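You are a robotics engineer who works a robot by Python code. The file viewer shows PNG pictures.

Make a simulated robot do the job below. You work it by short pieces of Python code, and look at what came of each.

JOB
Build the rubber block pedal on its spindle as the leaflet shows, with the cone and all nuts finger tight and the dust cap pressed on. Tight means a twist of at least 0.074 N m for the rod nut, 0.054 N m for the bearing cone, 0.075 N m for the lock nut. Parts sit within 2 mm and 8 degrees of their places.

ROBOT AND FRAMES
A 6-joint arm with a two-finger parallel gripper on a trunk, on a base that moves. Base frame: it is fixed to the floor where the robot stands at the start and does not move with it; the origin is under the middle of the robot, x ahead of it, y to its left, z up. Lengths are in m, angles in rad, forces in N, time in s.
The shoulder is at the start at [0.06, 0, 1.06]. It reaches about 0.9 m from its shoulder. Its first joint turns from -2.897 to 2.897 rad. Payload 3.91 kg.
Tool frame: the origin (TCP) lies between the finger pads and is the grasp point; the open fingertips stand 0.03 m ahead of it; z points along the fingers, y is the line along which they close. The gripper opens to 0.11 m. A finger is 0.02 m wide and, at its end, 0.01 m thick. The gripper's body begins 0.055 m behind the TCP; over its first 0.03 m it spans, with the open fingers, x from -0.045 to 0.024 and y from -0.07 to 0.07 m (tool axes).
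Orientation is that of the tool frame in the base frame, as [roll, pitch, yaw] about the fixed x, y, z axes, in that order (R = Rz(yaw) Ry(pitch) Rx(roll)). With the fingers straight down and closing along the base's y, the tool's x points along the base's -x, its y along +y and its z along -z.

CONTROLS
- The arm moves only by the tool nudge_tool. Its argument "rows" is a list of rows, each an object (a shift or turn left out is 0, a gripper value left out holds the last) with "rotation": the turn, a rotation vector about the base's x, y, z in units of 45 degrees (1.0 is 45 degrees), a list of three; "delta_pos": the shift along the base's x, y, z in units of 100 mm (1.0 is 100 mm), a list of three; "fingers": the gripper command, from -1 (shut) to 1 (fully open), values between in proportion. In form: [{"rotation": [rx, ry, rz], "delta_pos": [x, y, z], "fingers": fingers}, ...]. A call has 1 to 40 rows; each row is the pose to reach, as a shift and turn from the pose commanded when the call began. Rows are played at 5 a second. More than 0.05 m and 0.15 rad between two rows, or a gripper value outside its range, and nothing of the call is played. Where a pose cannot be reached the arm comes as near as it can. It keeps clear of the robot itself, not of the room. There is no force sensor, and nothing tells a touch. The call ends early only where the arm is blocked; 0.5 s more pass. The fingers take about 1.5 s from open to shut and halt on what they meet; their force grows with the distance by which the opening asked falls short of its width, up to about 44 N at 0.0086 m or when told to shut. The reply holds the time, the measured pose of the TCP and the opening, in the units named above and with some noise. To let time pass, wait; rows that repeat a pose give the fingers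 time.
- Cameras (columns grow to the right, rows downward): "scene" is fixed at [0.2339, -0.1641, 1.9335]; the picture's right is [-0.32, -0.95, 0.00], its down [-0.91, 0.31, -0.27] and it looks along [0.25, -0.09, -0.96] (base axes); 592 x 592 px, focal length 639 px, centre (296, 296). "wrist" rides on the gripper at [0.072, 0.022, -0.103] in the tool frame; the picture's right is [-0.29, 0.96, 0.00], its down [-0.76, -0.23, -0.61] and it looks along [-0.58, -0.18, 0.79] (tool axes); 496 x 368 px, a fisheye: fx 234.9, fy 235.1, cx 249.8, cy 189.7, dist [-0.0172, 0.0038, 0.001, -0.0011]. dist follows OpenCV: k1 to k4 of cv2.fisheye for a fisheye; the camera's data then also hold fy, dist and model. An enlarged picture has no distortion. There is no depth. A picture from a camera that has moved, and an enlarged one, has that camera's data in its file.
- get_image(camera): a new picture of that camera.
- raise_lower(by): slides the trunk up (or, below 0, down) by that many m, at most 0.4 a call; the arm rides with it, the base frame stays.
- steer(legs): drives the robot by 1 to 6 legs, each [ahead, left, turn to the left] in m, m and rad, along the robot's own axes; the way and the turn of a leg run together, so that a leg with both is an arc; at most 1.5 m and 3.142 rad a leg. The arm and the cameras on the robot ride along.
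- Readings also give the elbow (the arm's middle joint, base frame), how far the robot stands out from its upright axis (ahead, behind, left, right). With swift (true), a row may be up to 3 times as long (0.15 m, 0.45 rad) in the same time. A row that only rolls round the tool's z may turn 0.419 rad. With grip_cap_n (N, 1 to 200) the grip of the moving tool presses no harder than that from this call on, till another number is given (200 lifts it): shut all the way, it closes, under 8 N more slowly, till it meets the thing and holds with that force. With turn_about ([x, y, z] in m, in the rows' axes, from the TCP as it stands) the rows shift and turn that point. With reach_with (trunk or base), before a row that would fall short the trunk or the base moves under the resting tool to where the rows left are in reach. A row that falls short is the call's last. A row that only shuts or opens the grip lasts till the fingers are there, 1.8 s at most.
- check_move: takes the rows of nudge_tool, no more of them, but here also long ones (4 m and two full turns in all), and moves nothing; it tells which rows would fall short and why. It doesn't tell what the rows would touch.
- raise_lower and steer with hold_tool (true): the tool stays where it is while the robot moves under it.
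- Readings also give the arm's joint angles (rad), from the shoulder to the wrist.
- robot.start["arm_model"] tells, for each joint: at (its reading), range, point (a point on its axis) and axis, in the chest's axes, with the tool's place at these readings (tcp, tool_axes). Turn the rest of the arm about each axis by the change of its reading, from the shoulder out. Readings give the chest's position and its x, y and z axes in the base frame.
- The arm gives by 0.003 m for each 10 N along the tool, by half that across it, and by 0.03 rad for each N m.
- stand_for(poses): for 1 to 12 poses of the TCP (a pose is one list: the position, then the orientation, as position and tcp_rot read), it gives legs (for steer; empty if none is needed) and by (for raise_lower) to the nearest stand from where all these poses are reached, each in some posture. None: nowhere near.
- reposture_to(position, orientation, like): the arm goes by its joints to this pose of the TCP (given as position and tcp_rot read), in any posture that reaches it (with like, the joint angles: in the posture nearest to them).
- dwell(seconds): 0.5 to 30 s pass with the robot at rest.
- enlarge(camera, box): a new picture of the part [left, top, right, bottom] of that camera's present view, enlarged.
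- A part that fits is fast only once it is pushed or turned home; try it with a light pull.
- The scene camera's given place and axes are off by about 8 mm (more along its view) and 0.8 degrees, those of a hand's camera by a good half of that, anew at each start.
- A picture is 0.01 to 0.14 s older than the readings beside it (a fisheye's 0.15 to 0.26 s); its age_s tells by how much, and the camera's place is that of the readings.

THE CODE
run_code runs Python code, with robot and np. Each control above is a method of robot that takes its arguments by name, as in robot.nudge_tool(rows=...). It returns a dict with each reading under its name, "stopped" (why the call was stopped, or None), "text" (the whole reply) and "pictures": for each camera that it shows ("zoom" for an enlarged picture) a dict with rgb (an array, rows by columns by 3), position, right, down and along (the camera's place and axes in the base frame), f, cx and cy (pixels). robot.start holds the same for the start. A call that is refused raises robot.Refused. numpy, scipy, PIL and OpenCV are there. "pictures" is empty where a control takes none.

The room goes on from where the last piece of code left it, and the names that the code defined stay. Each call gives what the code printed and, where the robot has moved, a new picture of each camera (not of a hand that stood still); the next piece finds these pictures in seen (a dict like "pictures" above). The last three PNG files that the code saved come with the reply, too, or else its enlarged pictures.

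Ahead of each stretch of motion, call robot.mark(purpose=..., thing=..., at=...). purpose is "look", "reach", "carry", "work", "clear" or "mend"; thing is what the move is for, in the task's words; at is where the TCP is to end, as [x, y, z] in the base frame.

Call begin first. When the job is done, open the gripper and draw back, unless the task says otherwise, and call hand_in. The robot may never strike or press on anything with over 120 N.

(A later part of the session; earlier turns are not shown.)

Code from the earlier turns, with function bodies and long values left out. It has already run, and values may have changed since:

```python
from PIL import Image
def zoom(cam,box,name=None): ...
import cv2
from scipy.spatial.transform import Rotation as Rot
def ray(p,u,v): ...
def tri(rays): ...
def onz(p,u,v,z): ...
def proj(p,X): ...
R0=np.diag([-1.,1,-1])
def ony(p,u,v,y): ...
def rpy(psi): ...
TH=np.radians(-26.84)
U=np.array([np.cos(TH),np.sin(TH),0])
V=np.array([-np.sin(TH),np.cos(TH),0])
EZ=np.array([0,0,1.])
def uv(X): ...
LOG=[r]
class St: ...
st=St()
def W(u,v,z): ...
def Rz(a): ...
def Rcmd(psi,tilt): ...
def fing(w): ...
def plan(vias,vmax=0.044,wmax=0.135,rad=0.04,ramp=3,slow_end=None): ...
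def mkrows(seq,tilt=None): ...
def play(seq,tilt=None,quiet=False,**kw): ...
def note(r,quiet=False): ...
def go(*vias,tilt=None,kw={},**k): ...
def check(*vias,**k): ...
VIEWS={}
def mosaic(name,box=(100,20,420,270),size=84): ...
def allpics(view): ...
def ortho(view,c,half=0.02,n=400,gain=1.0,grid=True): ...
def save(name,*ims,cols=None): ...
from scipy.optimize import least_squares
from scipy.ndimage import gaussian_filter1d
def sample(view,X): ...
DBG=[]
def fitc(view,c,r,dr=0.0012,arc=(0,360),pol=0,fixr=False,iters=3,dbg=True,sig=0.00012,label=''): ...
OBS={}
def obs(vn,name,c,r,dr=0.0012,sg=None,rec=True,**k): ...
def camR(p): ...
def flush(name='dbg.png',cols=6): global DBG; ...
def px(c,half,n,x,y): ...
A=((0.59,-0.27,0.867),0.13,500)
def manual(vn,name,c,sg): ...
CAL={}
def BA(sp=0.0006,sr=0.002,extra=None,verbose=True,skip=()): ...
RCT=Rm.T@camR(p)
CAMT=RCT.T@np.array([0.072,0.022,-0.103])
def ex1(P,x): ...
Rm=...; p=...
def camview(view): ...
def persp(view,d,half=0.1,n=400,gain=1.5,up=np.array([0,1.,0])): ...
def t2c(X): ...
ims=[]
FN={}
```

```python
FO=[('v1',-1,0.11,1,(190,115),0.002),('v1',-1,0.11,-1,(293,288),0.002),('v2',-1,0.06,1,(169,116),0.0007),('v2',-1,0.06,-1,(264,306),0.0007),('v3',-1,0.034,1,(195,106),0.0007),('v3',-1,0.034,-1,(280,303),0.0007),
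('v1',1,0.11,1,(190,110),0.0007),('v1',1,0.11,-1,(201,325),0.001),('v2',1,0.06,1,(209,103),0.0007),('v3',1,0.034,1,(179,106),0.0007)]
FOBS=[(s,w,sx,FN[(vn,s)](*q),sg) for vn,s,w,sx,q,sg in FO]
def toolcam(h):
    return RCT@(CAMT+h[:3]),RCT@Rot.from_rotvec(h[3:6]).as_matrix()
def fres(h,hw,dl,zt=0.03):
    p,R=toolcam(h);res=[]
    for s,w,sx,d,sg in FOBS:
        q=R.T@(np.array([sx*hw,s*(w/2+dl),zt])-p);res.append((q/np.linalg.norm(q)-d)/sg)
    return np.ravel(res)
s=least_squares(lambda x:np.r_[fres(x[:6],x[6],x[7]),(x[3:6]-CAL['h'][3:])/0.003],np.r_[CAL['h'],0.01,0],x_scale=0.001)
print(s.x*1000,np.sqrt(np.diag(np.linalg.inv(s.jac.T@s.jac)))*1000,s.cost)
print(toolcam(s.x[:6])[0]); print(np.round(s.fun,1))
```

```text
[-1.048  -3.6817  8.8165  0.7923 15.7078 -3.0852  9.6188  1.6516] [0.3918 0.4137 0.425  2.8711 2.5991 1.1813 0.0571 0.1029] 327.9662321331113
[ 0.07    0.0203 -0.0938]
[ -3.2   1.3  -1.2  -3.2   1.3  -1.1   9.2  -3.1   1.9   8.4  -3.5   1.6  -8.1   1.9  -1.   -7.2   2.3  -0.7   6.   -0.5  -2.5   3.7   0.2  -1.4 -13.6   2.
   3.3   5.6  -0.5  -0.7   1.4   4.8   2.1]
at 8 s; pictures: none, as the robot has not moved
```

```python
for h in [np.zeros(6),CAL['h']]:
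    p,R=toolcam(h)
    for s_,w,sx,d,sg in FOBS:
        dd=R@d;a=p+dd*(0.03-p[2])/dd[2];b=p+dd*(s_*w/2-p[1])/dd[1];c=p+dd*(sx*0.01-p[0])/dd[0]
        print(s_,w,sx,np.round(a*1000,2),np.round(b*1000,2),np.round(c*1000,2))
    print()
print([ (l['width'],l.get('cw')) for l in LOG])
```

```text
-1 0.11 1 [  8.15 -61.84  30.  ] [ 13.36 -55.    19.15] [ 10.   -59.42  26.16]
-1 0.11 -1 [-12.51 -62.    30.  ] [ -5.47 -55.    18.92] [-10.   -59.5   26.05]
-1 0.06 1 [  7.86 -37.35  30.  ] [ 15.8  -30.    13.52] [ 10.   -35.37  25.56]
-1 0.06 -1 [-13.   -37.59  30.  ] [ -2.18 -30.    13.07] [-10.   -35.48  25.31]
-1 0.034 1 [  7.73 -21.18  30.  ] [ 13.94 -17.    17.13] [ 10.   -19.65  25.29]
-1 0.034 -1 [-12.84 -21.42  30.  ] [ -4.2  -17.    16.46] [-10.   -19.97  25.54]
1 0.11 1 [ 7.31 58.04 30.  ] [12.77 55.   18.78] [10.   56.54 24.47]
1 0.11 -1 [-13.14  57.84  30.  ] [-6.39 55.   19.46] [-10.    56.52  25.1 ]
1 0.06 1 [ 7.29 33.5  30.  ] [ 26.98  30.   -10.47] [10.   33.02 24.43]
1 0.034 1 [ 7.61 17.51 30.  ] [ 0.31 17.   45.08] [10.   17.68 25.06]

-1 0.11 1 [  4.95 -57.61  30.  ] [  6.96 -55.    25.89] [ 10.   -51.06  19.68]
-1 0.11 -1 [-15.42 -57.62  30.  ] [-12.75 -55.    25.87] [-10.   -52.29  21.61]
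-1 0.06 1 [  4.92 -33.45  30.  ] [  8.68 -30.    22.32] [ 10.   -28.79  19.63]
-1 0.06 -1 [-15.61 -33.53  30.  ] [-10.54 -30.    22.16] [-10.   -29.62  21.33]
-1 0.034 1 [  4.96 -17.52  30.  ] [  5.74 -17.    28.42] [ 10.   -14.15  19.71]
-1 0.034 -1 [-15.27 -17.6   30.  ] [-14.09 -17.    28.16] [-10.   -14.92  21.82]
1 0.11 1 [ 5.4  60.21 30.  ] [14.79 55.   10.69] [10.   57.66 20.54]
1 0.11 -1 [-14.64  60.19  30.  ] [-2.33 55.   10.75] [-10.    58.23  22.74]
1 0.06 1 [ 5.13 36.18 30.  ] [ 40.54  30.   -42.56] [10.   35.33 20.01]
1 0.034 1 [ 5.27 20.5  30.  ] [-43.25  17.   129.64] [10.   20.84 20.28]

[(0.11, None), (0.11, 0.11), (0.0595, 0.06), (0.0345, 0.034)]
at 8 s; pictures: none, as the robot has not moved
```

```python
r=robot.dwell(seconds=0.5);note(r)
mosaic('v3b',box=(10,0,400,260))
p=VIEWS['v3b']['base'];Rm=Rcmd(st.psi,st.tilt);print(Rm.T@(p['position']-st.P),(Rm.T@camR(p)).ravel(),p['age_s'])
ims=[]
for sgn in (-1,1):
    for vn,w in [('v3',0.034),('v3b',0.034)]:
        im,fn=persp(VIEWS[vn],t2c([0.003,sgn*(w/2+0.002),0.018]),0.12,450);ims.append(im);FN[(vn,sgn)]=fn
save('a.png',*ims,cols=2)
for k,c in dict(felt=(0.5775,0.1794,0.87),hL=(0.51794,0.2084,0.87),hR=(0.5197,0.14555,0.87),copper=(0.6777,0.2458,0.87),cageS=(0.6842,0.1272,0.87)).items():
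    obs('v3b',k,c,dict(felt=0.0113,copper=0.0078,cageS=0.0088,hL=0.0033,hR=0.0033)[k])
    print(np.round((OBS[('v3b',k)][0]-OBS[('v3',k)][0])*1000,2))
DBG=[]
```

```text
t 8.0 cmd uvz [0.58  0.172 0.975] psi-TH 0.0 err mm [1.3 1.4 1.3] rot mrad [-1.6 -0.   2.9] w 0.0345 q7 0.466 trunk 0.09
[ 0.0724  0.0232 -0.1033] [-0.2866 -0.7626 -0.5799  0.958  -0.227  -0.1749  0.0018 -0.6057  0.7957] 0.193
v3b felt [577.46 179.68 870.  ] D 22.65 inl 1.00
[ 2.02  0.15 -0.  ]
v3b hL [518.03 208.71 870.  ] D 6.71 inl 1.00
[2.21 0.77 0.34]
v3b hR [519.83 145.88 870.  ] D 6.74 inl 1.00
[2.4  0.41 0.82]
v3b copper [677.64 246.04 870.  ] D 15.79 inl 0.97
[ 1.15  0.07 -0.44]
v3b cageS [684.09 127.56 870.  ] D 17.68 inl 0.70
[ 1.64 -0.33  0.11]
at 8 s; pictures: scene, wrist, a.png
```

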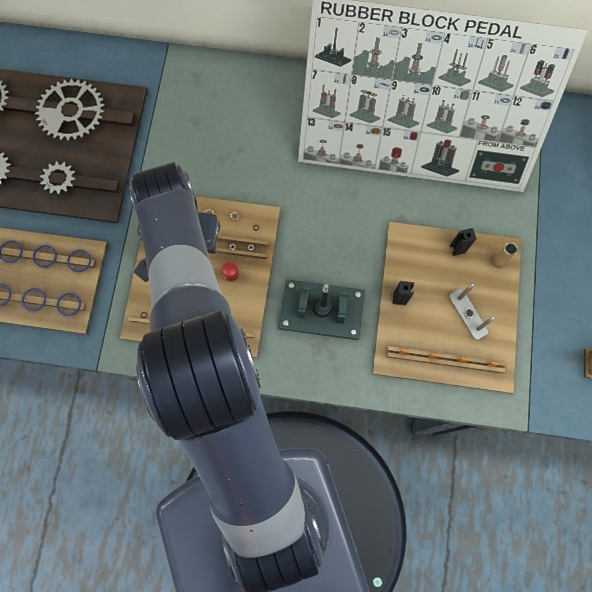

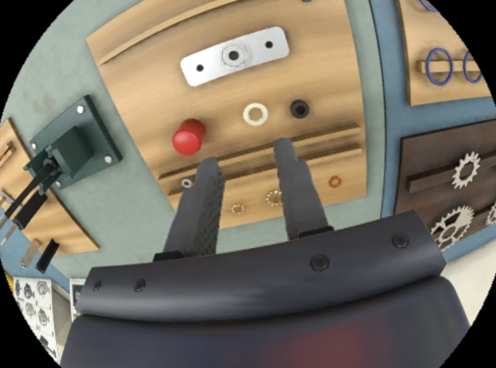

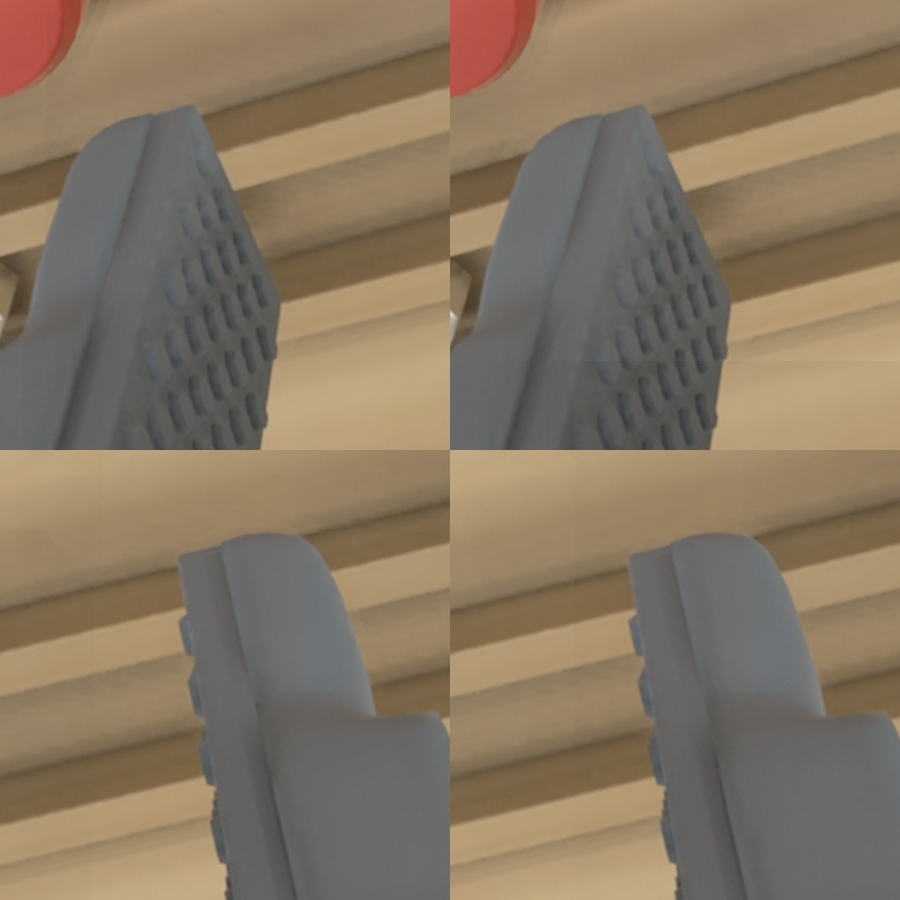

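```python
FOBS=[f for f in FOBS if f[1]!=0.06]
s=least_squares(lambda x:np.r_[fres(x[:6],x[6],x[7]),(x[3:6]-CAL['h'][3:])/0.003],np.r_[CAL['h'],0.01,0],x_scale=0.001)
print(s.x*1000,np.sqrt(np.diag(np.linalg.inv(s.jac.T@s.jac)))*1000,s.cost)
print(toolcam(s.x[:6])[0]); print(np.round(s.fun,1))
FP=s.x[6:].copy()
for k in list(OBS):
    if k[0]=='v3' and ('v3b',k[1]) in OBS: del OBS[k]
obs('v3b','bNL',(0.50178,0.0075,0.875),0.0039,dr=0.0005,pol=-1,sg=0.0005)
obs('v3b','bFL',(0.5689,0.0081,0.875),0.0039,dr=0.0005,pol=-1,sg=0.0005,arc=(140,400))
obs('v3b','bNR',(0.5028,-0.1075,0.875),0.0039,dr=0.0005,pol=-1,sg=0.001,arc=(180,360))
obs('v3b','bFR',(0.5695,-0.1074,0.875),0.0039,dr=0.0005,pol=-1,sg=0.001,arc=(180,360))
for k in list(OBS):
    if k[0]=='v3': del OBS[k]
flush()
def ex2(P,x): return np.r_[ex1(P,x),fres(x[:6],*FP)]
BA(extra=ex2);print(toolcam(CAL['h'])[0])
```

```text
[ 0.7992 -3.8784  7.6393 -2.1513  2.1996 -5.1248  9.6525  1.167 ] [0.4065 0.423  0.4544 2.9147 2.6812 1.3753 0.0682 0.108 ] 2.6597808853035296
[ 0.0703  0.0223 -0.0946]
[ 0.4  0.1  0.2  0.4 -0.2  0.1 -0.8 -0.4 -0.2  0.3 -0.7  0.   0.   0.1  0.   0.5  0.7 -0.1 -0.1  0.5  0.1  0.4  0.3  1.4]
v3b bNL [501.9    7.73 875.  ] D 7.74 inl 1.00
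v3b bFL [568.94   8.1  875.  ] D 7.88 inl 0.91
v3b bNR [ 502.74 -107.96  875.  ] D 7.89 inl 0.88
v3b bFR [ 569.4  -107.38  875.  ] D 8.17 inl 0.61
hand [ 0.7847 -3.244   7.7088  2.2509  2.4145 -6.1691] +- [0.2447 0.311  0.2039 2.158  1.5824 1.1793]
scene [  4.372    4.3757 -13.3151 -14.575   -0.9044  -9.5944] +- [3.367  3.4166 1.5585 3.2141 3.0326 1.5067]
v0 [-0.05 -0.36  0.11 -0.73 -0.03 -1.04]
v1 [-0.15  0.45 -0.08  0.07  1.15  2.75]
v2 [-0.27  0.6  -0.02 -0.12 -1.39  1.67]
v3b [ 0.57 -0.7  -0.06 -1.03  1.   -0.13]
bFL [573.34   5.54 864.59] +- [0.63 0.58 0.72]
bFR [ 574.82 -112.43  864.56] +- [0.64 0.59 0.73]
bNL [505.49   4.7  864.63] +- [0.6  0.55 0.71]
bNR [ 506.98 -113.26  864.57] +- [0.59 0.56 0.72]
blkA [ 580.52 -184.65  928.55] +- [0.72 0.6  0.95]
boss [ 569.58 -306.59  867.74] +- [0.81 0.8  1.24]
cageL [683.79 174.31 859.84] +- [0.94 0.72 1.12]
cageS [688.53 127.43 859.45] +- [0.82 0.69 0.91]
copper [681.41 247.   859.17] +- [0.99 0.77 1.04]
felt [580.59 179.37 860.03] +- [0.75 0.67 0.88]
flange [540.17 -53.88 900.04] +- [0.6  0.55 0.83]
hL [520.22 207.96 865.37] +- [0.73 0.7  0.81]
hR [522.39 146.15 865.36] +- [0.67 0.64 0.81]
rodF [ 594.87 -288.34  949.  ] +- [0.79 0.65 0.94]
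rodN [ 544.98 -325.3   949.  ] +- [0.78 0.64 0.95]
swA [671.91  85.44 858.44] +- [0.85 0.66 1.09]
swB [482.7  251.19 859.42] +- [0.81 0.79 1.01]
bad [] cost 16.81734873214532 57
[ 0.0698  0.0221 -0.0949]
at 8 s; pictures: dbg.png
```

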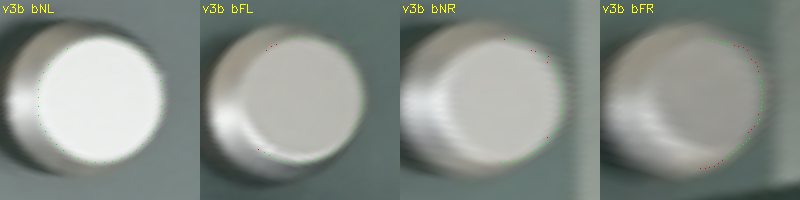

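```python
_plan=plan
def plan(vias,**k):
    seq=_plan(vias,**k)
    ws=[st.w]
    for v in vias:
        if v[2] is not None and abs(v[2]-ws[-1])>1e-6: ws.append(v[2])
    out=[];j=0;prev=ws[0]
    for P,psi,w in seq:
        # step the gripper to the next asked opening as soon as the path starts to change it
        if j+1<len(ws) and (j==0 or reached) and (w-ws[j])*(ws[j+1]-ws[j])>0 and abs(w-ws[j])>0.08*abs(ws[j+1]-ws[j]) and (w-prev)*(ws[j+1]-ws[j])>0:
            j+=1;reached=False
        if j>0 and not reached and abs(w-ws[j])<=0.35*abs(ws[j]-ws[j-1]): reached=True
        prev=w;out.append((P,psi,ws[j]))
    out[-1]=(out[-1][0],out[-1][1],ws[-1])
    return out
def campose(vn):
    if vn in CAL['poses']: return CAL['poses'][vn]
    p=VIEWS[vn]['base'];R=camR(p);h=CAL['h']
    return p['position']+R@h[:3],R@Rot.from_rotvec(h[3:]).as_matrix()
def cv(vn):
    p,R=campose(vn) if not vn.startswith('scene') else CAL['poses']['scene'];out=[]
    for q in allpics(VIEWS[vn]):
        q=dict(q);q.update(position=p,right=R[:,0],down=R[:,1],along=R[:,2]);out.append(q)
    return dict(base=out[-1],z=out[:-1])
def toolpose(vn):
    p,R=campose(vn);pt,Rt=toolcam(CAL['h']);Rw=R@Rt.T
    return p-Rw@pt,Rw
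def obs(vn,name,c,r,dr=0.0012,sg=None,rec=True,mininl=0,**k):
    view=cv(vn);c,r,inl=fitc(view,c,r,dr,label=vn+' '+name,**k)
    p,R=campose(vn);d=W(*c)-p;d/=np.linalg.norm(d)
    if rec and inl>=mininl: OBS[(vn,name)]=(R.T@d,sg or 0.0004)
    print(vn,name,np.round(c*1000,2),'D %.2f'%(2000*r),'inl %.2f'%inl,'' if inl>=mininl else 'SKIP')
    return c,r
def newview(vn,settle=True):
    if settle: note(robot.dwell(seconds=0.5))
    VIEWS[vn]=dict(base=robot.get_image(camera='wrist')['pictures']['wrist'],z=[],rec=LOG[-1]);st.vn=vn
    CAL['poses'].pop(vn,None)
def zoomat(vn,X,size=76):
    q=proj(cv(vn)['base'],X)
    if not(5<q[0]<491 and 5<q[1]<363) or np.hypot(q[0]-250,q[1]-190)>255: return None
    x=int(np.clip(q[0]-size/2,0,496-size));y=int(np.clip(q[1]-size/2,0,368-size))
    p=zoom('wrist',[x,y,x+size,y+size]);VIEWS[vn]['z'].append(p);return p
FE={'felt':(0.0115,{}),'copper':(0.008,{}),'hL':(0.0034,{}),'hR':(0.0034,{}),'swA':(0.006,{}),'swB':(0.006,{})}
for k in ['bFL','bFR','bNL','bNR']: FE[k]=(0.004,dict(pol=-1))
def look(vn,names,dr=0.001):
    for k in names:
        if zoomat(vn,CAL['pts'][k]) is None: print(k,'out of view');continue
        obs(vn,k,uv(CAL['pts'][k]),FE[k][0],dr=dr,mininl=0.75,**FE[k][1])
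def report(vn):
    P,R=toolpose(vn);rec=VIEWS[vn]['rec']
    e=Rot.from_matrix(R@Rcmd(rec['cpsi'],rec['ctilt']).T).as_rotvec()
    print(vn,'true',np.round(uv(P)*1000,2),'true-cmd',np.round(uv(P-rec['cP'])*1000,2),'true-read',np.round(uv(P-rec['position'])*1000,2),'rot-cmd',np.round(uv(e)*1000,1))
    return P-rec['cP']
for vn in ['v1','v2','v3b']: off=report(vn)
f=CAL['pts']['felt']
r=go((np.r_[f[:2],0.94]-off,None,None),(np.r_[f[:2],0.858+0.03+0.010]-off,None,None),vmax=0.025)
newview('v4');look('v4',['felt','hL','hR','bNL','bFL'])
zoomat('v4',f+0.015*V);zoomat('v4',f-0.015*V)
flush()
BA(extra=ex2,verbose=False);off=report('v4');print(uv(CAL['pts']['felt']))
Image.fromarray(zoom('wrist',[190,90,310,210])['rgb']).save('b.png')
```

```text
v1 true [ 442.64 -403.68 1197.74] true-cmd [ 0.69 -0.49 -1.26] true-read [ 0.69 -0.49 -1.26] rot-cmd [ 2.4 -2.7  1.6]
v2 true [ 499.15 -130.72 1089.92] true-cmd [-0.85 -0.72 -0.08] true-read [-1.15 -0.92  0.82] rot-cmd [-2.9 -4.1  0.8]
v3b true [580.51 173.   975.25] true-cmd [0.51 1.   0.25] true-read [-0.8  -0.45 -1.05] rot-cmd [-2.1  0.6  2.7]
t 9.5 cmd uvz [0.5801 0.1784 0.8978] psi-TH 0.0 err mm [0.  1.9 0.8] rot mrad [-1.6  2.   2.9] w 0.0345 q7 0.476 trunk 0.09
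t 10.0 cmd uvz [0.5801 0.1784 0.8978] psi-TH 0.0 err mm [-0.   1.8  1.2] rot mrad [-1.6 -0.   2.9] w 0.0345 q7 0.476 trunk 0.09
v4 felt [580.99 180.57 860.03] D 22.87 inl 1.00 
v4 hL [520.59 209.1  865.37] D 6.67 inl 1.00 
v4 hR [522.68 147.38 865.36] D 6.65 inl 1.00 
v4 bNL [505.76   6.26 864.63] D 8.13 inl 0.59 SKIP
v4 bFL [573.53   7.11 864.59] D 8.06 inl 0.67 SKIP
v4 true [579.84 179.08 898.35] true-cmd [-0.24  0.71  0.6 ] true-read [-0.19 -1.11 -0.65] rot-cmd [-0.3  0.5  2.6]
[0.581  0.18   0.8598]
at 10 s; pictures: scene, wrist, dbg.png, b.png
```

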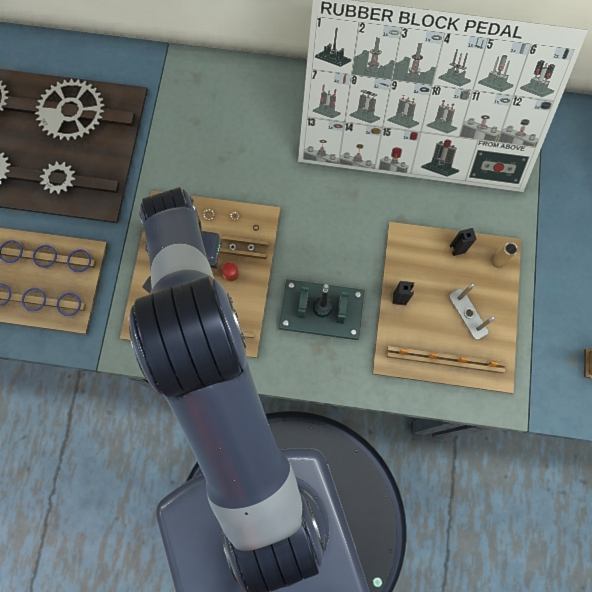

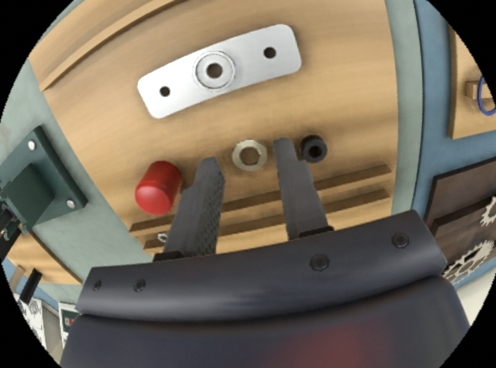

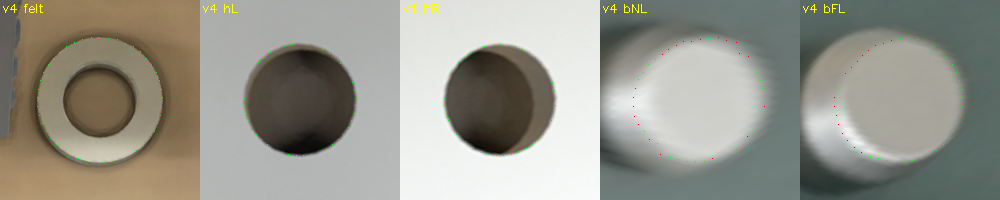

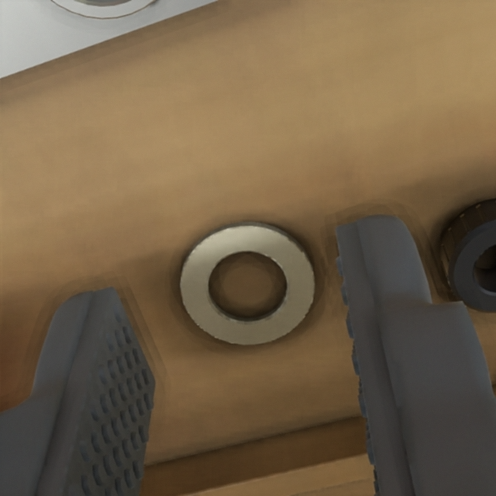

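```python
f=CAL['pts']['felt']
r=go((np.r_[f[:2],0.858+0.03-0.0006]-off,None,None),vmax=0.008,ramp=1.5)
newview('v5');look('v5',['felt','hL','hR'])
zoomat('v5',f+0.015*V);zoomat('v5',f-0.015*V)
flush()
BA(extra=ex2,verbose=False);off=report('v5');report('v4');print(uv(CAL['pts']['felt']))
Image.fromarray(zoom('wrist',[200,100,300,200])['rgb']).save('b.png')
```

```text
t 10.8 cmd uvz [0.5812 0.1793 0.8868] psi-TH 0.0 err mm [ 1.7 -0.7  1.9] rot mrad [-1.6  2.   4.9] w 0.0345 q7 0.476 trunk 0.09
t 11.3 cmd uvz [0.5812 0.1793 0.8868] psi-TH 0.0 err mm [ 1.7 -0.7  1.9] rot mrad [-0.6  2.   4.9] w 0.0345 q7 0.475 trunk 0.09
v5 felt [582.82 179.4  859.8 ] D 22.76 inl 0.96 
v5 hL [521.6  209.14 865.1 ] D 6.85 inl 0.32 SKIP
v5 hR [523.64 146.72 865.07] D 5.49 inl 0.39 SKIP
v5 true [581.57 179.04 886.53] true-cmd [ 0.37 -0.26 -0.27] true-read [-1.37  0.39 -2.17] rot-cmd [-0.6  0.9  1.6]
v4 true [580.32 178.91 898.61] true-cmd [0.24 0.54 0.85] true-read [ 0.29 -1.28 -0.39] rot-cmd [-0.3  0.3  2.4]
[0.5814 0.1798 0.8601]
at 11 s; pictures: scene, wrist, dbg.png, b.png
```

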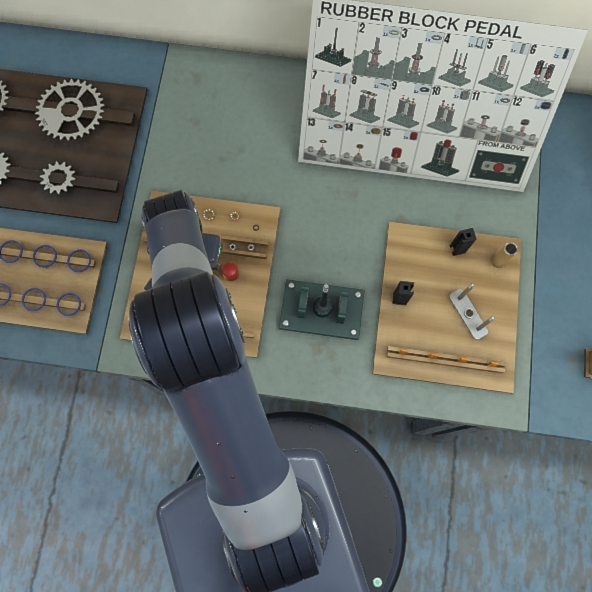

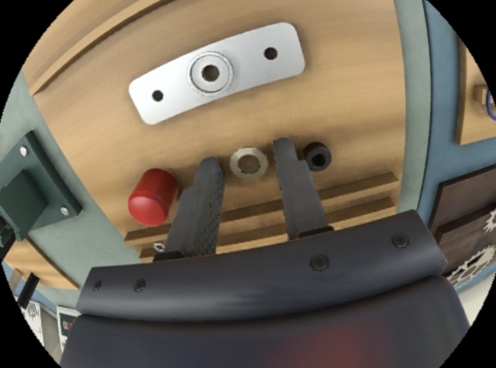

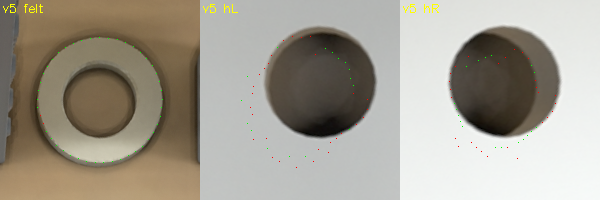

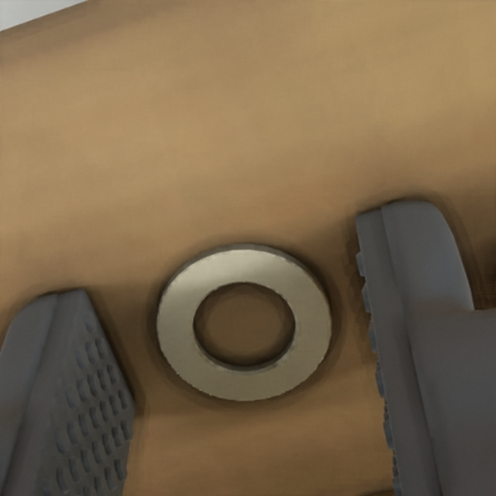

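```python
def coarse(view,c,r,search=0.003,arc=(0,360),pol=0):
    res=0.0001;half=r+search+0.001;n=int(2*half/res)
    t=(np.arange(n)+0.5-n/2)*res
    X=W(*c)[None,None]+t[None,:,None]*V+t[:,None,None]*U
    im=cv2.GaussianBlur(sample(view,X),(0,0),1.5)
    gu=np.gradient(im,axis=0);gv=np.gradient(im,axis=1)
    m=int(search/res);acc=np.zeros((2*m+1,2*m+1))
    for a in np.radians(np.linspace(arc[0],arc[1],60,endpoint=False)):
        i=int(round(n/2-0.5+r*np.cos(a)/res));j=int(round(n/2-0.5+r*np.sin(a)/res))
        g=np.cos(a)*gu[i-m:i+m+1,j-m:j+m+1]+np.sin(a)*gv[i-m:i+m+1,j-m:j+m+1]
        acc+=np.sqrt(np.linalg.norm(g,axis=2) if pol==0 else np.maximum(pol*g.sum(2),0))
    i,j=np.unravel_index(acc.argmax(),acc.shape)
    return np.array([c[0]+(i-m)*res,c[1]+(j-m)*res,c[2]])
def look(vn,names,dr=0.0005,search=0.003,sg=None):
    for k in names:
        if zoomat(vn,CAL['pts'][k]) is None: print(k,'out of view');continue
        kw=FE[k][1];c=coarse(cv(vn),uv(CAL['pts'][k]),FE[k][0],search,pol=kw.get('pol',0),arc=kw.get('arc',(0,360)))
        obs(vn,k,c,FE[k][0],dr=dr,mininl=0.7,sg=sg,**kw)
FE['hL']=FE['hR']=(0.0033,{})
look('v5',['hL','hR']);flush()
BA(extra=ex2,verbose=False,sp=0.001);off=report('v5');report('v4');report('v3b');print(uv(CAL['pts']['felt']))
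```

```text
v5 hL [521.68 208.17 865.35] D 6.59 inl 1.00 
v5 hR [523.72 147.12 865.33] D 6.60 inl 1.00 
v5 true [581.17 179.1  887.45] true-cmd [-0.03 -0.2   0.65] true-read [-1.77  0.45 -1.25] rot-cmd [-0.7  1.2  2. ]
v4 true [580.71 178.74 898.14] true-cmd [0.63 0.36 0.39] true-read [ 0.68 -1.46 -0.86] rot-cmd [-0.1  0.1  2. ]
v3b true [581.55 173.29 975.09] true-cmd [1.55 1.29 0.09] true-read [ 0.24 -0.16 -1.21] rot-cmd [-1.5  0.4  2.1]
[0.5818 0.1797 0.8596]
at 11 s; pictures: dbg.png
```

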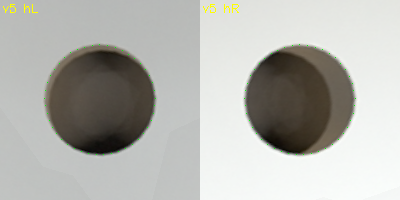

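```python
def axis(): return np.mean([CAL['pts'][k] for k in ['bFL','bFR','bNL','bNR']],0)
def zonaxis(vn,name,C):
    p,R=campose(vn);d=R@OBS[(vn,name)][0];t=((C-p)[:2]@d[:2])/(d[:2]@d[:2]);return p+t*d
print('axis',uv(axis()),'tip',uv(zonaxis('scene','tip',axis())))
def grip(cap,w=0.0,n=1):
    return play([(st.P.copy(),st.psi,w)]*n,grip_cap_n=cap)
r=grip(15)
newview('v6');zoomat('v6',f);look('v6',['hL','hR']);DBG=[]
Image.fromarray(zoom('wrist',[200,100,300,200])['rgb']).save('b.png')
```

```text
axis [ 0.5409 -0.0538  0.8642] tip [ 0.5409 -0.0538  1.0088]
t 12.9 cmd uvz [0.5812 0.1793 0.8868] psi-TH 0.0 err mm [1.3 0.8 0.7] rot mrad [0.6 2.  0.9] w 0.0206 q7 0.482 trunk 0.09
t 13.4 cmd uvz [0.5812 0.1793 0.8868] psi-TH 0.0 err mm [1.3 0.9 0.7] rot mrad [0.6 0.  0.9] w 0.0206 q7 0.482 trunk 0.09
v6 hL [520.23 208.61 864.83] D 6.70 inl 1.00 
v6 hR [522.29 146.49 864.81] D 6.71 inl 1.00
at 13 s; pictures: scene, wrist, b.png
```

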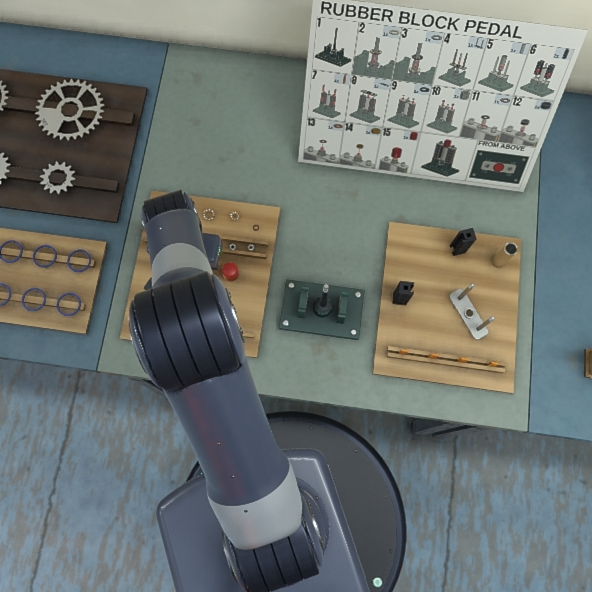

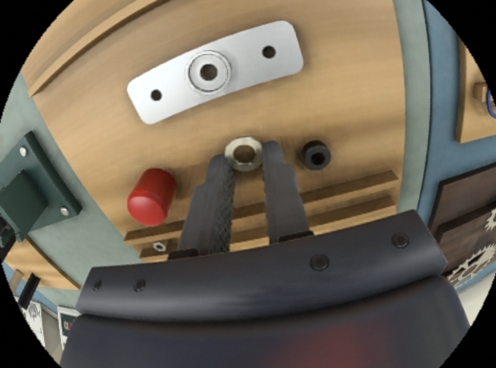

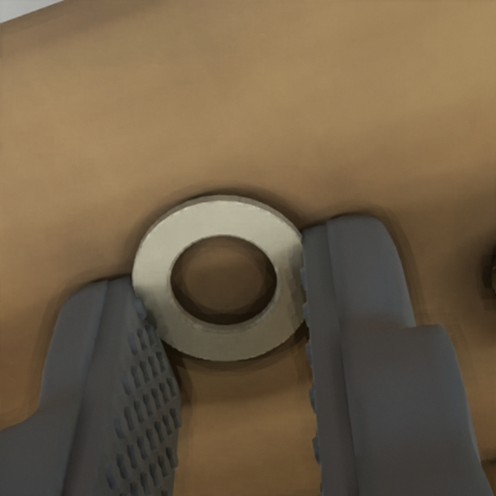

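```python
def hv(vn):
    """view in hand coordinates: u=-x_tool, v=y_tool, z=-z_tool, origin TCP"""
    pt,Rt=toolcam(CAL['h']);Rw=Rz(TH)@R0;p=Rw@pt;R=Rw@Rt;out=[]
    for q in allpics(VIEWS[vn]):
        q=dict(q);q.update(position=p,right=R[:,0],down=R[:,1],along=R[:,2]);out.append(q)
    return dict(base=out[-1],z=out[:-1])
def zoomhand(vn,c,size=76):
    q=proj(hv(vn)['base'],W(*c));x=int(np.clip(q[0]-size/2,0,496-size));y=int(np.clip(q[1]-size/2,0,368-size))
    p=zoom('wrist',[x,y,x+size,y+size]);VIEWS[vn]['z'].append(p);return p
def held(vn,c,r,search=0.004,dr=0.0005,label='held',**k):
    c=coarse(hv(vn),c,r,search,arc=k.get('arc',(0,360)),pol=k.get('pol',0)) if search else c
    c,r,inl=fitc(hv(vn),c,r,dr,label=label,**k);print(label,np.round(c*1000,2),'D %.2f inl %.2f'%(2000*r,inl));return c,r
for vn in ['v5','v6']:
    held(vn,(0,0,-0.0279),0.0114,search=0.008);held(vn,(0,0,-0.0279),0.0066,search=0.008)
flush()
save('a.png',ortho(hv('v5'),(0,0,-0.0279),0.025,500,gain=1.4),ortho(hv('v6'),(0,0,-0.0279),0.025,500,gain=1.4))
BA(extra=ex2,verbose=False,sp=0.001);off=report('v5');report('v6')
```

```text
held [  0.75   0.55 -27.9 ] D 22.89 inl 0.97
held [  0.6    0.58 -27.9 ] D 13.49 inl 0.99
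held [ -6.24  -0.15 -27.9 ] D 23.04 inl 0.78
held [ -6.71   0.03 -27.9 ] D 13.08 inl 0.73
v5 true [580.85 179.15 887.57] true-cmd [-0.35 -0.15  0.77] true-read [-2.1   0.51 -1.13] rot-cmd [-0.8  1.3  2.1]
v6 true [581.58 179.52 887.59] true-cmd [0.39 0.22 0.8 ] true-read [-0.9  -0.69  0.09] rot-cmd [-0.8 -1.8 -3. ]
at 13 s; pictures: dbg.png, a.png
```

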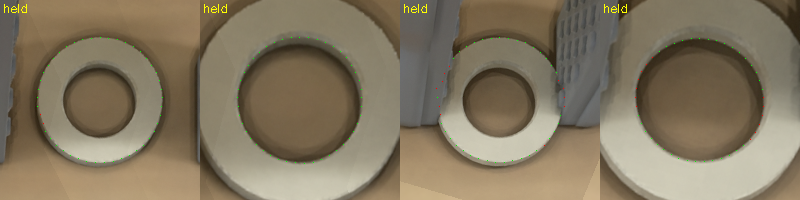

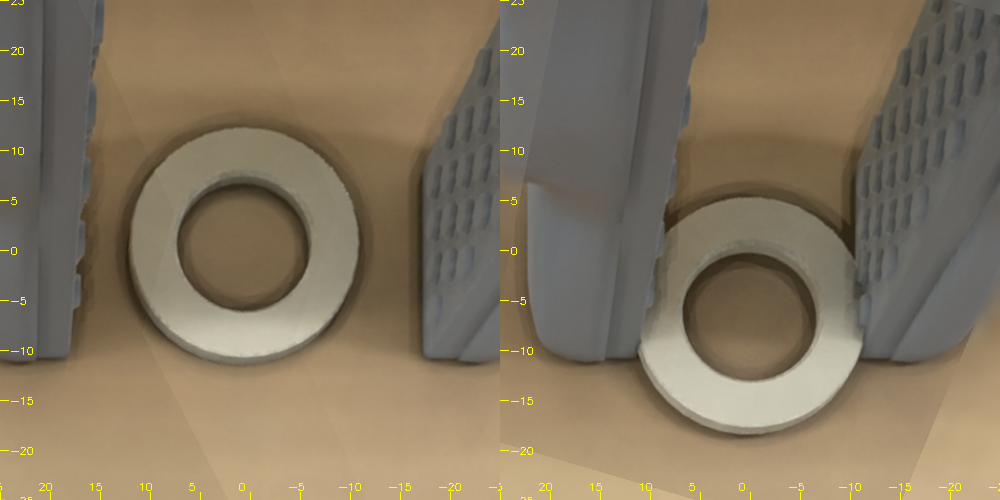

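```python
robot.mark(purpose='carry',thing='seal washer',at=[0.4585,-0.292,0.97])
r=go((st.P+[0,0,0.015],None,None),vmax=0.012,ramp=2)
newview('v7');zoomhand('v7',(-0.005,0,-0.028));look('v7',['hL','hR']);DBG=[]
held('v7',(-0.006,0,-0.0279),0.0114,search=0.005);held('v7',(-0.006,0,-0.0279),0.0066,search=0.005);DBG=[]
save('a.png',ortho(hv('v6'),(0,0,-0.0279),0.025,500,gain=1.4),ortho(hv('v7'),(0,0,-0.0279),0.025,500,gain=1.4))
BA(extra=ex2,verbose=False,sp=0.001);off=report('v7');report('v6')
```

```text
t 14.5 cmd uvz [0.5812 0.1793 0.9018] psi-TH 0.0 err mm [ 0.   1.6 -0.6] rot mrad [0.6 4.  0.9] w 0.0206 q7 0.48 trunk 0.09
t 15.0 cmd uvz [0.5812 0.1793 0.9018] psi-TH 0.0 err mm [-0.3 -0.2  0.4] rot mrad [0.6 4.  0.9] w 0.0206 q7 0.478 trunk 0.09
v7 hL [521.07 207.79 864.97] D 6.62 inl 1.00 
v7 hR [523.19 146.29 864.95] D 6.65 inl 1.00 
held [ -6.23  -0.15 -27.9 ] D 23.02 inl 0.68
held [ -6.63   0.01 -27.9 ] D 13.13 inl 0.57
v7 true [581.49 178.12 902.07] true-cmd [ 0.29 -1.18  0.27] true-read [ 0.56 -0.96 -0.13] rot-cmd [-0.6  0.5 -2.5]
v6 true [581.59 179.41 887.46] true-cmd [0.39 0.11 0.66] true-read [-0.89 -0.8  -0.04] rot-cmd [-0.8 -1.9 -2.8]
at 15 s; pictures: scene, wrist, a.png
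```

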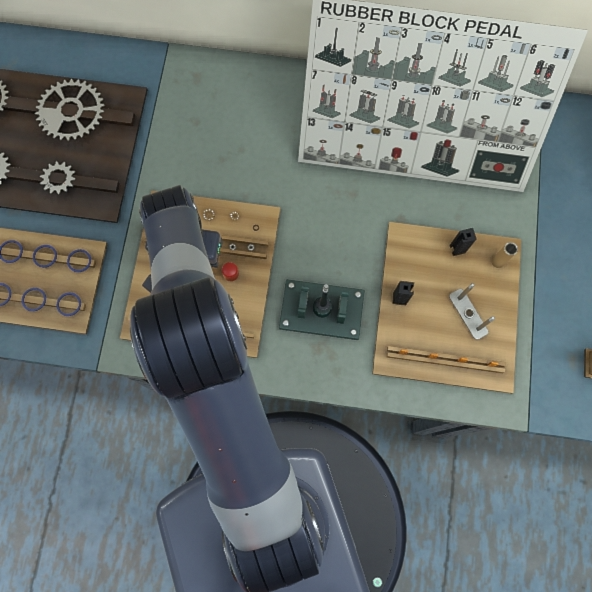

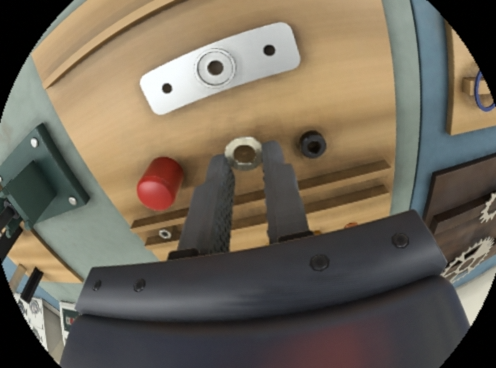

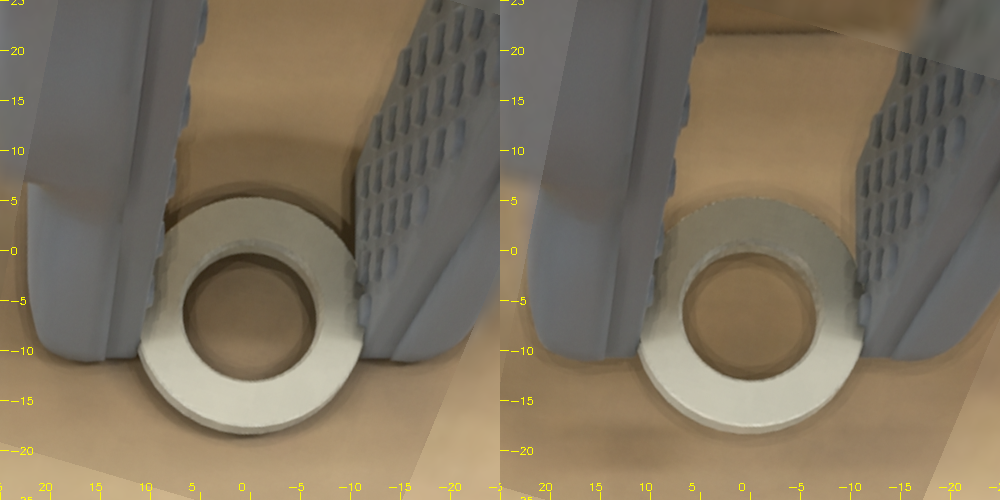

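```python
TIP=zonaxis('scene','tip',axis());CAL['pts']['tip']=TIP.copy()
tgt=TIP+0.0062*U+0.042*EZ
r=go((W(0.575,0.14,1.03),None,None),(tgt+0.06*V+0.008*EZ,None,None),(tgt,None,None),rad=0.06)
newview('v8');look('v8',['bFL','bFR','bNL','bNR'])
zoomat('v8',TIP);zoomat('v8',CAL['pts']['flange']);zoomhand('v8',(-0.005,0,-0.028))
flush()
Image.fromarray(zoom('wrist',[185,70,305,190])['rgb']).save('b.png')
save('a.png',ortho(cv('v8'),uv(TIP),0.015,500,gain=1.4),ortho(cv('v8'),uv(CAL['pts']['flange']),0.05,500,gain=1.4))
```

```text
t 17.9 cmd uvz [ 0.5469 -0.0538  1.0509] psi-TH 0.0 err mm [ 0.1  0.7 -1.4] rot mrad [0.6 4.  0.9] w 0.0206 q7 -0.056 trunk 0.09
t 18.4 cmd uvz [ 0.5469 -0.0538  1.0509] psi-TH 0.0 err mm [ 0.1  0.7 -1.4] rot mrad [0.6 4.  0.9] w 0.0206 q7 -0.056 trunk 0.09
v8 bFL [574.96   6.79 864.23] D 8.17 inl 0.96 
v8 bFR [ 576.38 -111.41  864.21] D 8.00 inl 0.92 
v8 bNL [506.85   5.91 864.27] D 8.07 inl 0.77 
v8 bNR [ 508.2  -112.31  864.22] D 7.84 inl 0.97
at 18 s; pictures: scene, wrist, dbg.png, b.png, a.png
```

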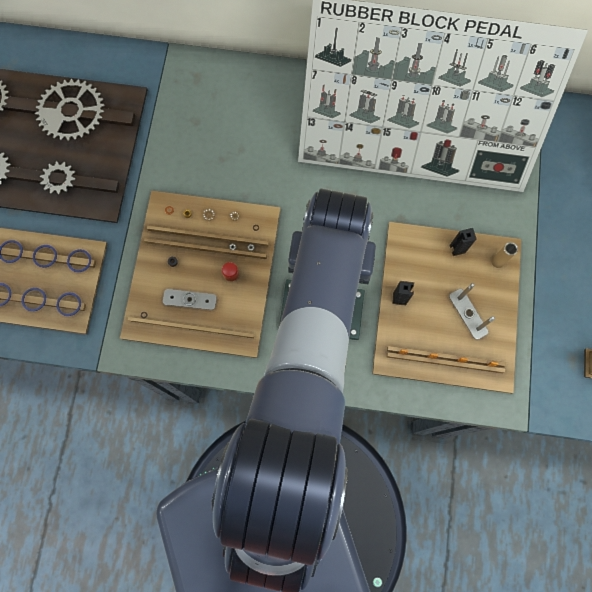

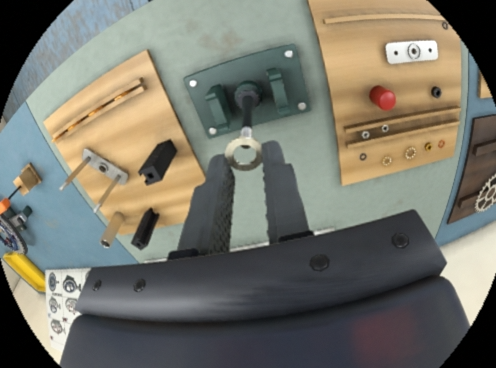

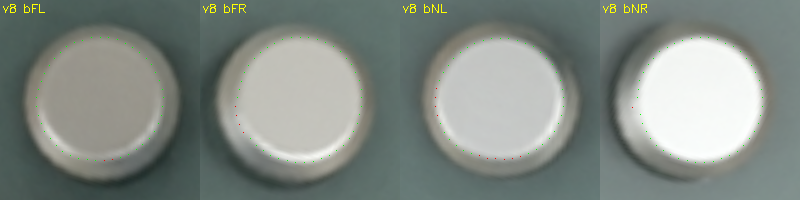

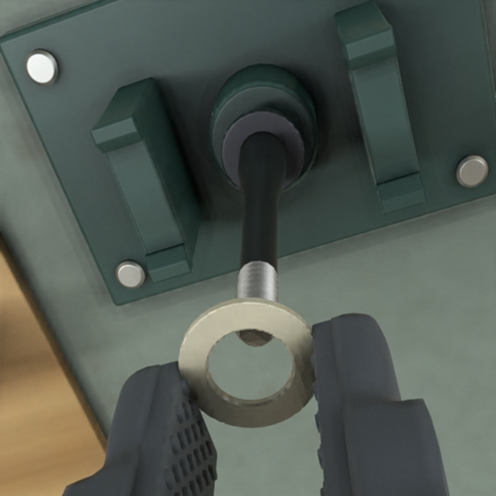

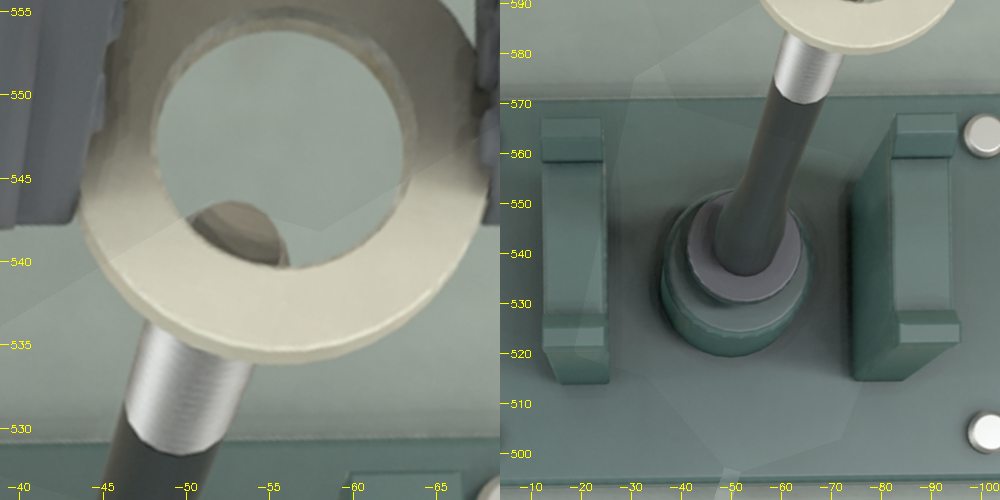

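```python
obs('v8','tip',(0.5403,-0.0527,1.0088),0.0033,dr=0.0004,arc=(-60,45),fixr=True,sg=0.0008)
obs('v8','flange',(0.5415,-0.0527,0.8997),0.0115,dr=0.0012,arc=(60,290),sg=0.0005)
flush()
def ex3(P,x):
    b=np.mean([P[k] for k in ['bFL','bFR','bNL','bNR']],0)
    return np.r_[ex2(P,x),(P['tip']-b)[:2]/0.0001]
BA(extra=ex3,sp=0.001);off=report('v8')
held('v8',(-0.006,0,-0.0279),0.0114,search=0.003);DBG=[]
```

```text
v8 tip [ 540.34  -52.68 1008.8 ] D 6.60 inl 0.99 
v8 flange [541.64 -52.66 899.7 ] D 22.59 inl 0.99 
hand [ 0.9886 -3.403   7.6902  1.1658  1.043  -6.1595] +- [0.2043 0.2817 0.2048 1.9536 1.3303 1.0975]
scene [  2.5729   9.4446 -13.8626  -9.4257   0.7107  -8.9758] +- [1.6728 2.1479 1.576  2.0113 1.4593 1.3699]
v0 [-0.04 -0.37  0.11 -0.17  0.02 -0.49]
v1 [-0.3   0.98 -0.11 -0.1   0.77  2.32]
v2 [-0.17  0.9   0.05 -0.8  -2.62  1.17]
v3b [ 1.46 -0.76 -0.12 -0.32  0.17 -0.25]
v4 [ 0.16 -0.97 -0.25 -0.22  0.14  0.06]
v5 [-1.14  1.01  0.39  0.14  0.49  0.78]
v6 [ 0.82 -0.63 -0.47 -0.07 -0.18  0.25]
v7 [ 0.27  0.41  0.61  0.11  0.09 -0.62]
v8 [-0.73 -0.48 -0.31 -0.3   1.56 -0.64]
bFL [574.19   5.68 864.28] +- [0.47 0.45 0.58]
bFR [ 575.58 -112.39  864.26] +- [0.52 0.54 0.59]
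bNL [506.21   4.88 864.31] +- [0.45 0.44 0.58]
bNR [ 507.54 -113.2   864.28] +- [0.5  0.51 0.58]
blkA [ 580.84 -184.67  928.65] +- [0.69 0.62 0.95]
boss [ 569.97 -306.73  867.89] +- [0.78 0.82 1.27]
cageL [685.13 174.61 859.45] +- [0.72 0.52 0.93]
cageS [689.74 127.59 859.2 ] +- [0.6  0.5  0.72]
copper [682.82 247.39 858.7 ] +- [0.75 0.53 0.83]
felt [581.68 179.7  859.56] +- [0.53 0.45 0.64]
flange [540.91 -53.71 899.63] +- [0.47 0.47 0.7 ]
hL [521.21 208.37 864.74] +- [0.5  0.46 0.61]
hR [523.29 146.47 864.73] +- [0.47 0.44 0.6 ]
rodF [ 594.92 -288.4   949.36] +- [0.78 0.73 0.98]
rodN [ 544.91 -325.31  949.37] +- [0.78 0.73 0.98]
swA [673.12  85.62 858.11] +- [0.66 0.5  0.92]
swB [483.7  251.58 858.71] +- [0.6  0.56 0.83]
tip [ 540.88  -53.78 1006.42] +- [0.48 0.48 0.91]
bad [] cost 21.534415226547218 74
v8 true [ 546.58  -54.23 1048.73] true-cmd [-0.31 -0.43 -2.18] true-read [-0.45 -1.08 -0.77] rot-cmd [-0.7  0.6 -1.4]
held [ -6.17  -0.13 -27.9 ] D 23.04 inl 0.73
at 18 s; pictures: dbg.png
```

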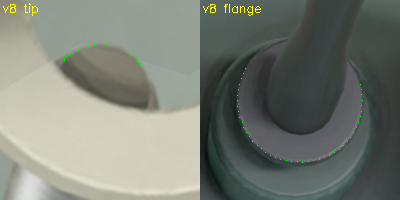

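```python
TIP=CAL['pts']['tip'].copy()
xy=TIP+0.0062*U+0.0001*V
r=go((xy+0.036*EZ-off,None,None),(xy+(0.03-0.062)*EZ-off,None,None),vmax=0.014,rad=0.003)
newview('v9');look('v9',['bFL','bFR','bNL','bNR']);zoomhand('v9',(-0.005,0,-0.028));zoomat('v9',TIP);DBG=[]
BA(extra=ex3,sp=0.001,verbose=False);off=report('v9')
Image.fromarray(zoom('wrist',[170,90,330,250])['rgb']).save('b.png')
```

```text
t 20.7 cmd uvz [ 0.5474 -0.0533  0.9766] psi-TH 0.0 err mm [-0.8 -0.6 -0.2] rot mrad [0.6 4.  0.9] w 0.0206 q7 -0.054 trunk 0.09
t 21.2 cmd uvz [ 0.5474 -0.0533  0.9766] psi-TH 0.0 err mm [-0.4 -0.3 -0.6] rot mrad [0.6 4.  0.9] w 0.0206 q7 -0.054 trunk 0.09
v9 bFL [573.44   6.66 864.28] D 8.19 inl 0.98 
v9 bFR [ 574.5  -112.1   864.26] D 8.07 inl 0.77 
v9 bNL [504.91   5.87 864.31] D 8.08 inl 0.79 
v9 bNR [ 506.   -112.78  864.28] D 7.83 inl 1.00 
v9 true [547.39 -53.48 975.31] true-cmd [ 0.   -0.23 -1.29] true-read [ 0.37  0.11 -0.69] rot-cmd [-0.  -2.7 -1.7]
at 21 s; pictures: scene, wrist, b.png
```

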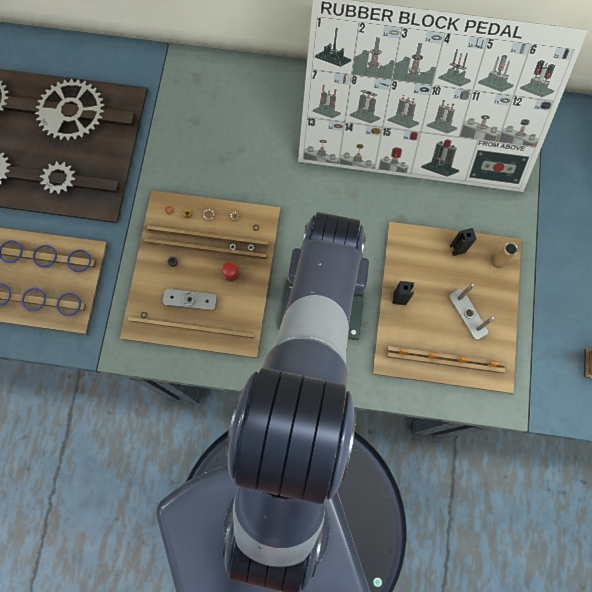

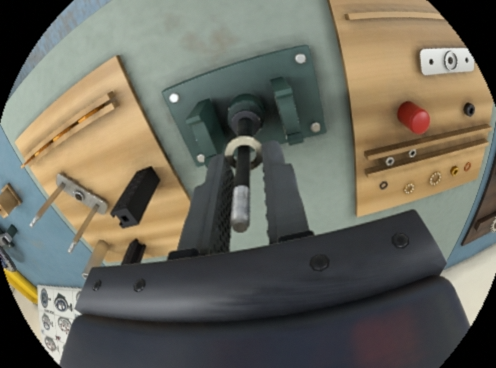

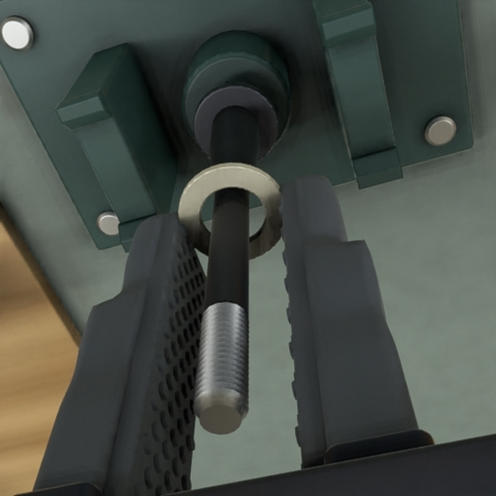

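```python
FE['tip']=(0.0031,{})
c=coarse(cv('v9'),uv(TIP),0.0031,0.002);obs('v9','tip',c,0.0031,dr=0.0005,sg=0.0004)
BA(extra=ex3,sp=0.001,verbose=False);off=report('v9');print(uv(CAL['pts']['tip']))
def side(view,c,hw=0.012,z0=None,z1=None,res=0.0001,gain=1.4,dirn=None,depth=0):
    """vertical plane through c=(u,v), facing the camera; z up"""
    p=view['base']['position'];C=W(c[0],c[1],0);d=(C-p)*[1,1,0] if dirn is None else np.array(dirn,float);d/=np.linalg.norm(d);rt=np.cross(d,EZ)
    zs=np.arange(z1,z0,-res);ts=np.arange(-hw,hw,res)
    X=C[None,None]+zs[:,None,None]*EZ+ts[None,:,None]*rt-depth*d
    im=np.clip(255*(sample(view,X)/255)**(1/gain),0,255).astype(np.uint8).copy()
    step=0.005 if z1-z0>0.03 else 0.002
    for g in np.arange(np.ceil(z0/step),np.floor(z1/step)+1)*step:
        q=int(round((z1-g)/res));cv2.line(im,(0,q),(10,q),(255,255,0),1);cv2.putText(im,'%.0f'%(g*1000),(12,q+4),0,0.35,(255,255,0),1)
    return im
zoomat('v9',TIP-0.03*EZ)
s1=side(cv('v9'),uv(TIP),z0=0.972,z1=1.014,res=0.00007)
robot.mark(purpose='clear',thing='seal washer',at=[float(x) for x in st.P])
r=play([(st.P.copy(),st.psi,0.032)])
newview('v10');zoomat('v10',CAL['pts']['flange']);look('v10',['bFL','bFR','bNL','bNR','tip']);flush()
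save('a.png',s1,ortho(cv('v10'),uv(CAL['pts']['flange'])+[0,0,0.0015],0.02,s1.shape[0],gain=1.4))
```

```text
v9 tip [ 540.8   -54.02 1006.42] D 5.99 inl 0.86 
v9 true [547.43 -53.37 975.3 ] true-cmd [ 0.04 -0.12 -1.3 ] true-read [ 0.4   0.22 -0.7 ] rot-cmd [-0.9 -2.4 -1.9]
[ 0.5406 -0.0538  1.0066]
t 21.7 cmd uvz [ 0.5474 -0.0533  0.9766] psi-TH 0.0 err mm [-0.5 -0.2 -0.1] rot mrad [0.6 4.  0.9] w 0.0318 q7 -0.052 trunk 0.09
t 22.2 cmd uvz [ 0.5474 -0.0533  0.9766] psi-TH 0.0 err mm [ 1.1  0.4 -0.1] rot mrad [0.6 4.  0.9] w 0.0318 q7 -0.052 trunk 0.09
v10 bFL [573.23   6.54 864.48] D 8.18 inl 0.93 
v10 bFR [ 574.29 -112.07  864.46] D 8.07 inl 0.68 SKIP
v10 bNL [504.78   5.72 864.5 ] D 8.07 inl 0.77 
v10 bNR [ 505.98 -112.71  864.48] D 7.84 inl 1.00 
v10 tip [ 540.09  -53.71 1006.64] D 6.07 inl 0.82
at 22 s; pictures: scene, wrist, dbg.png, a.png
```

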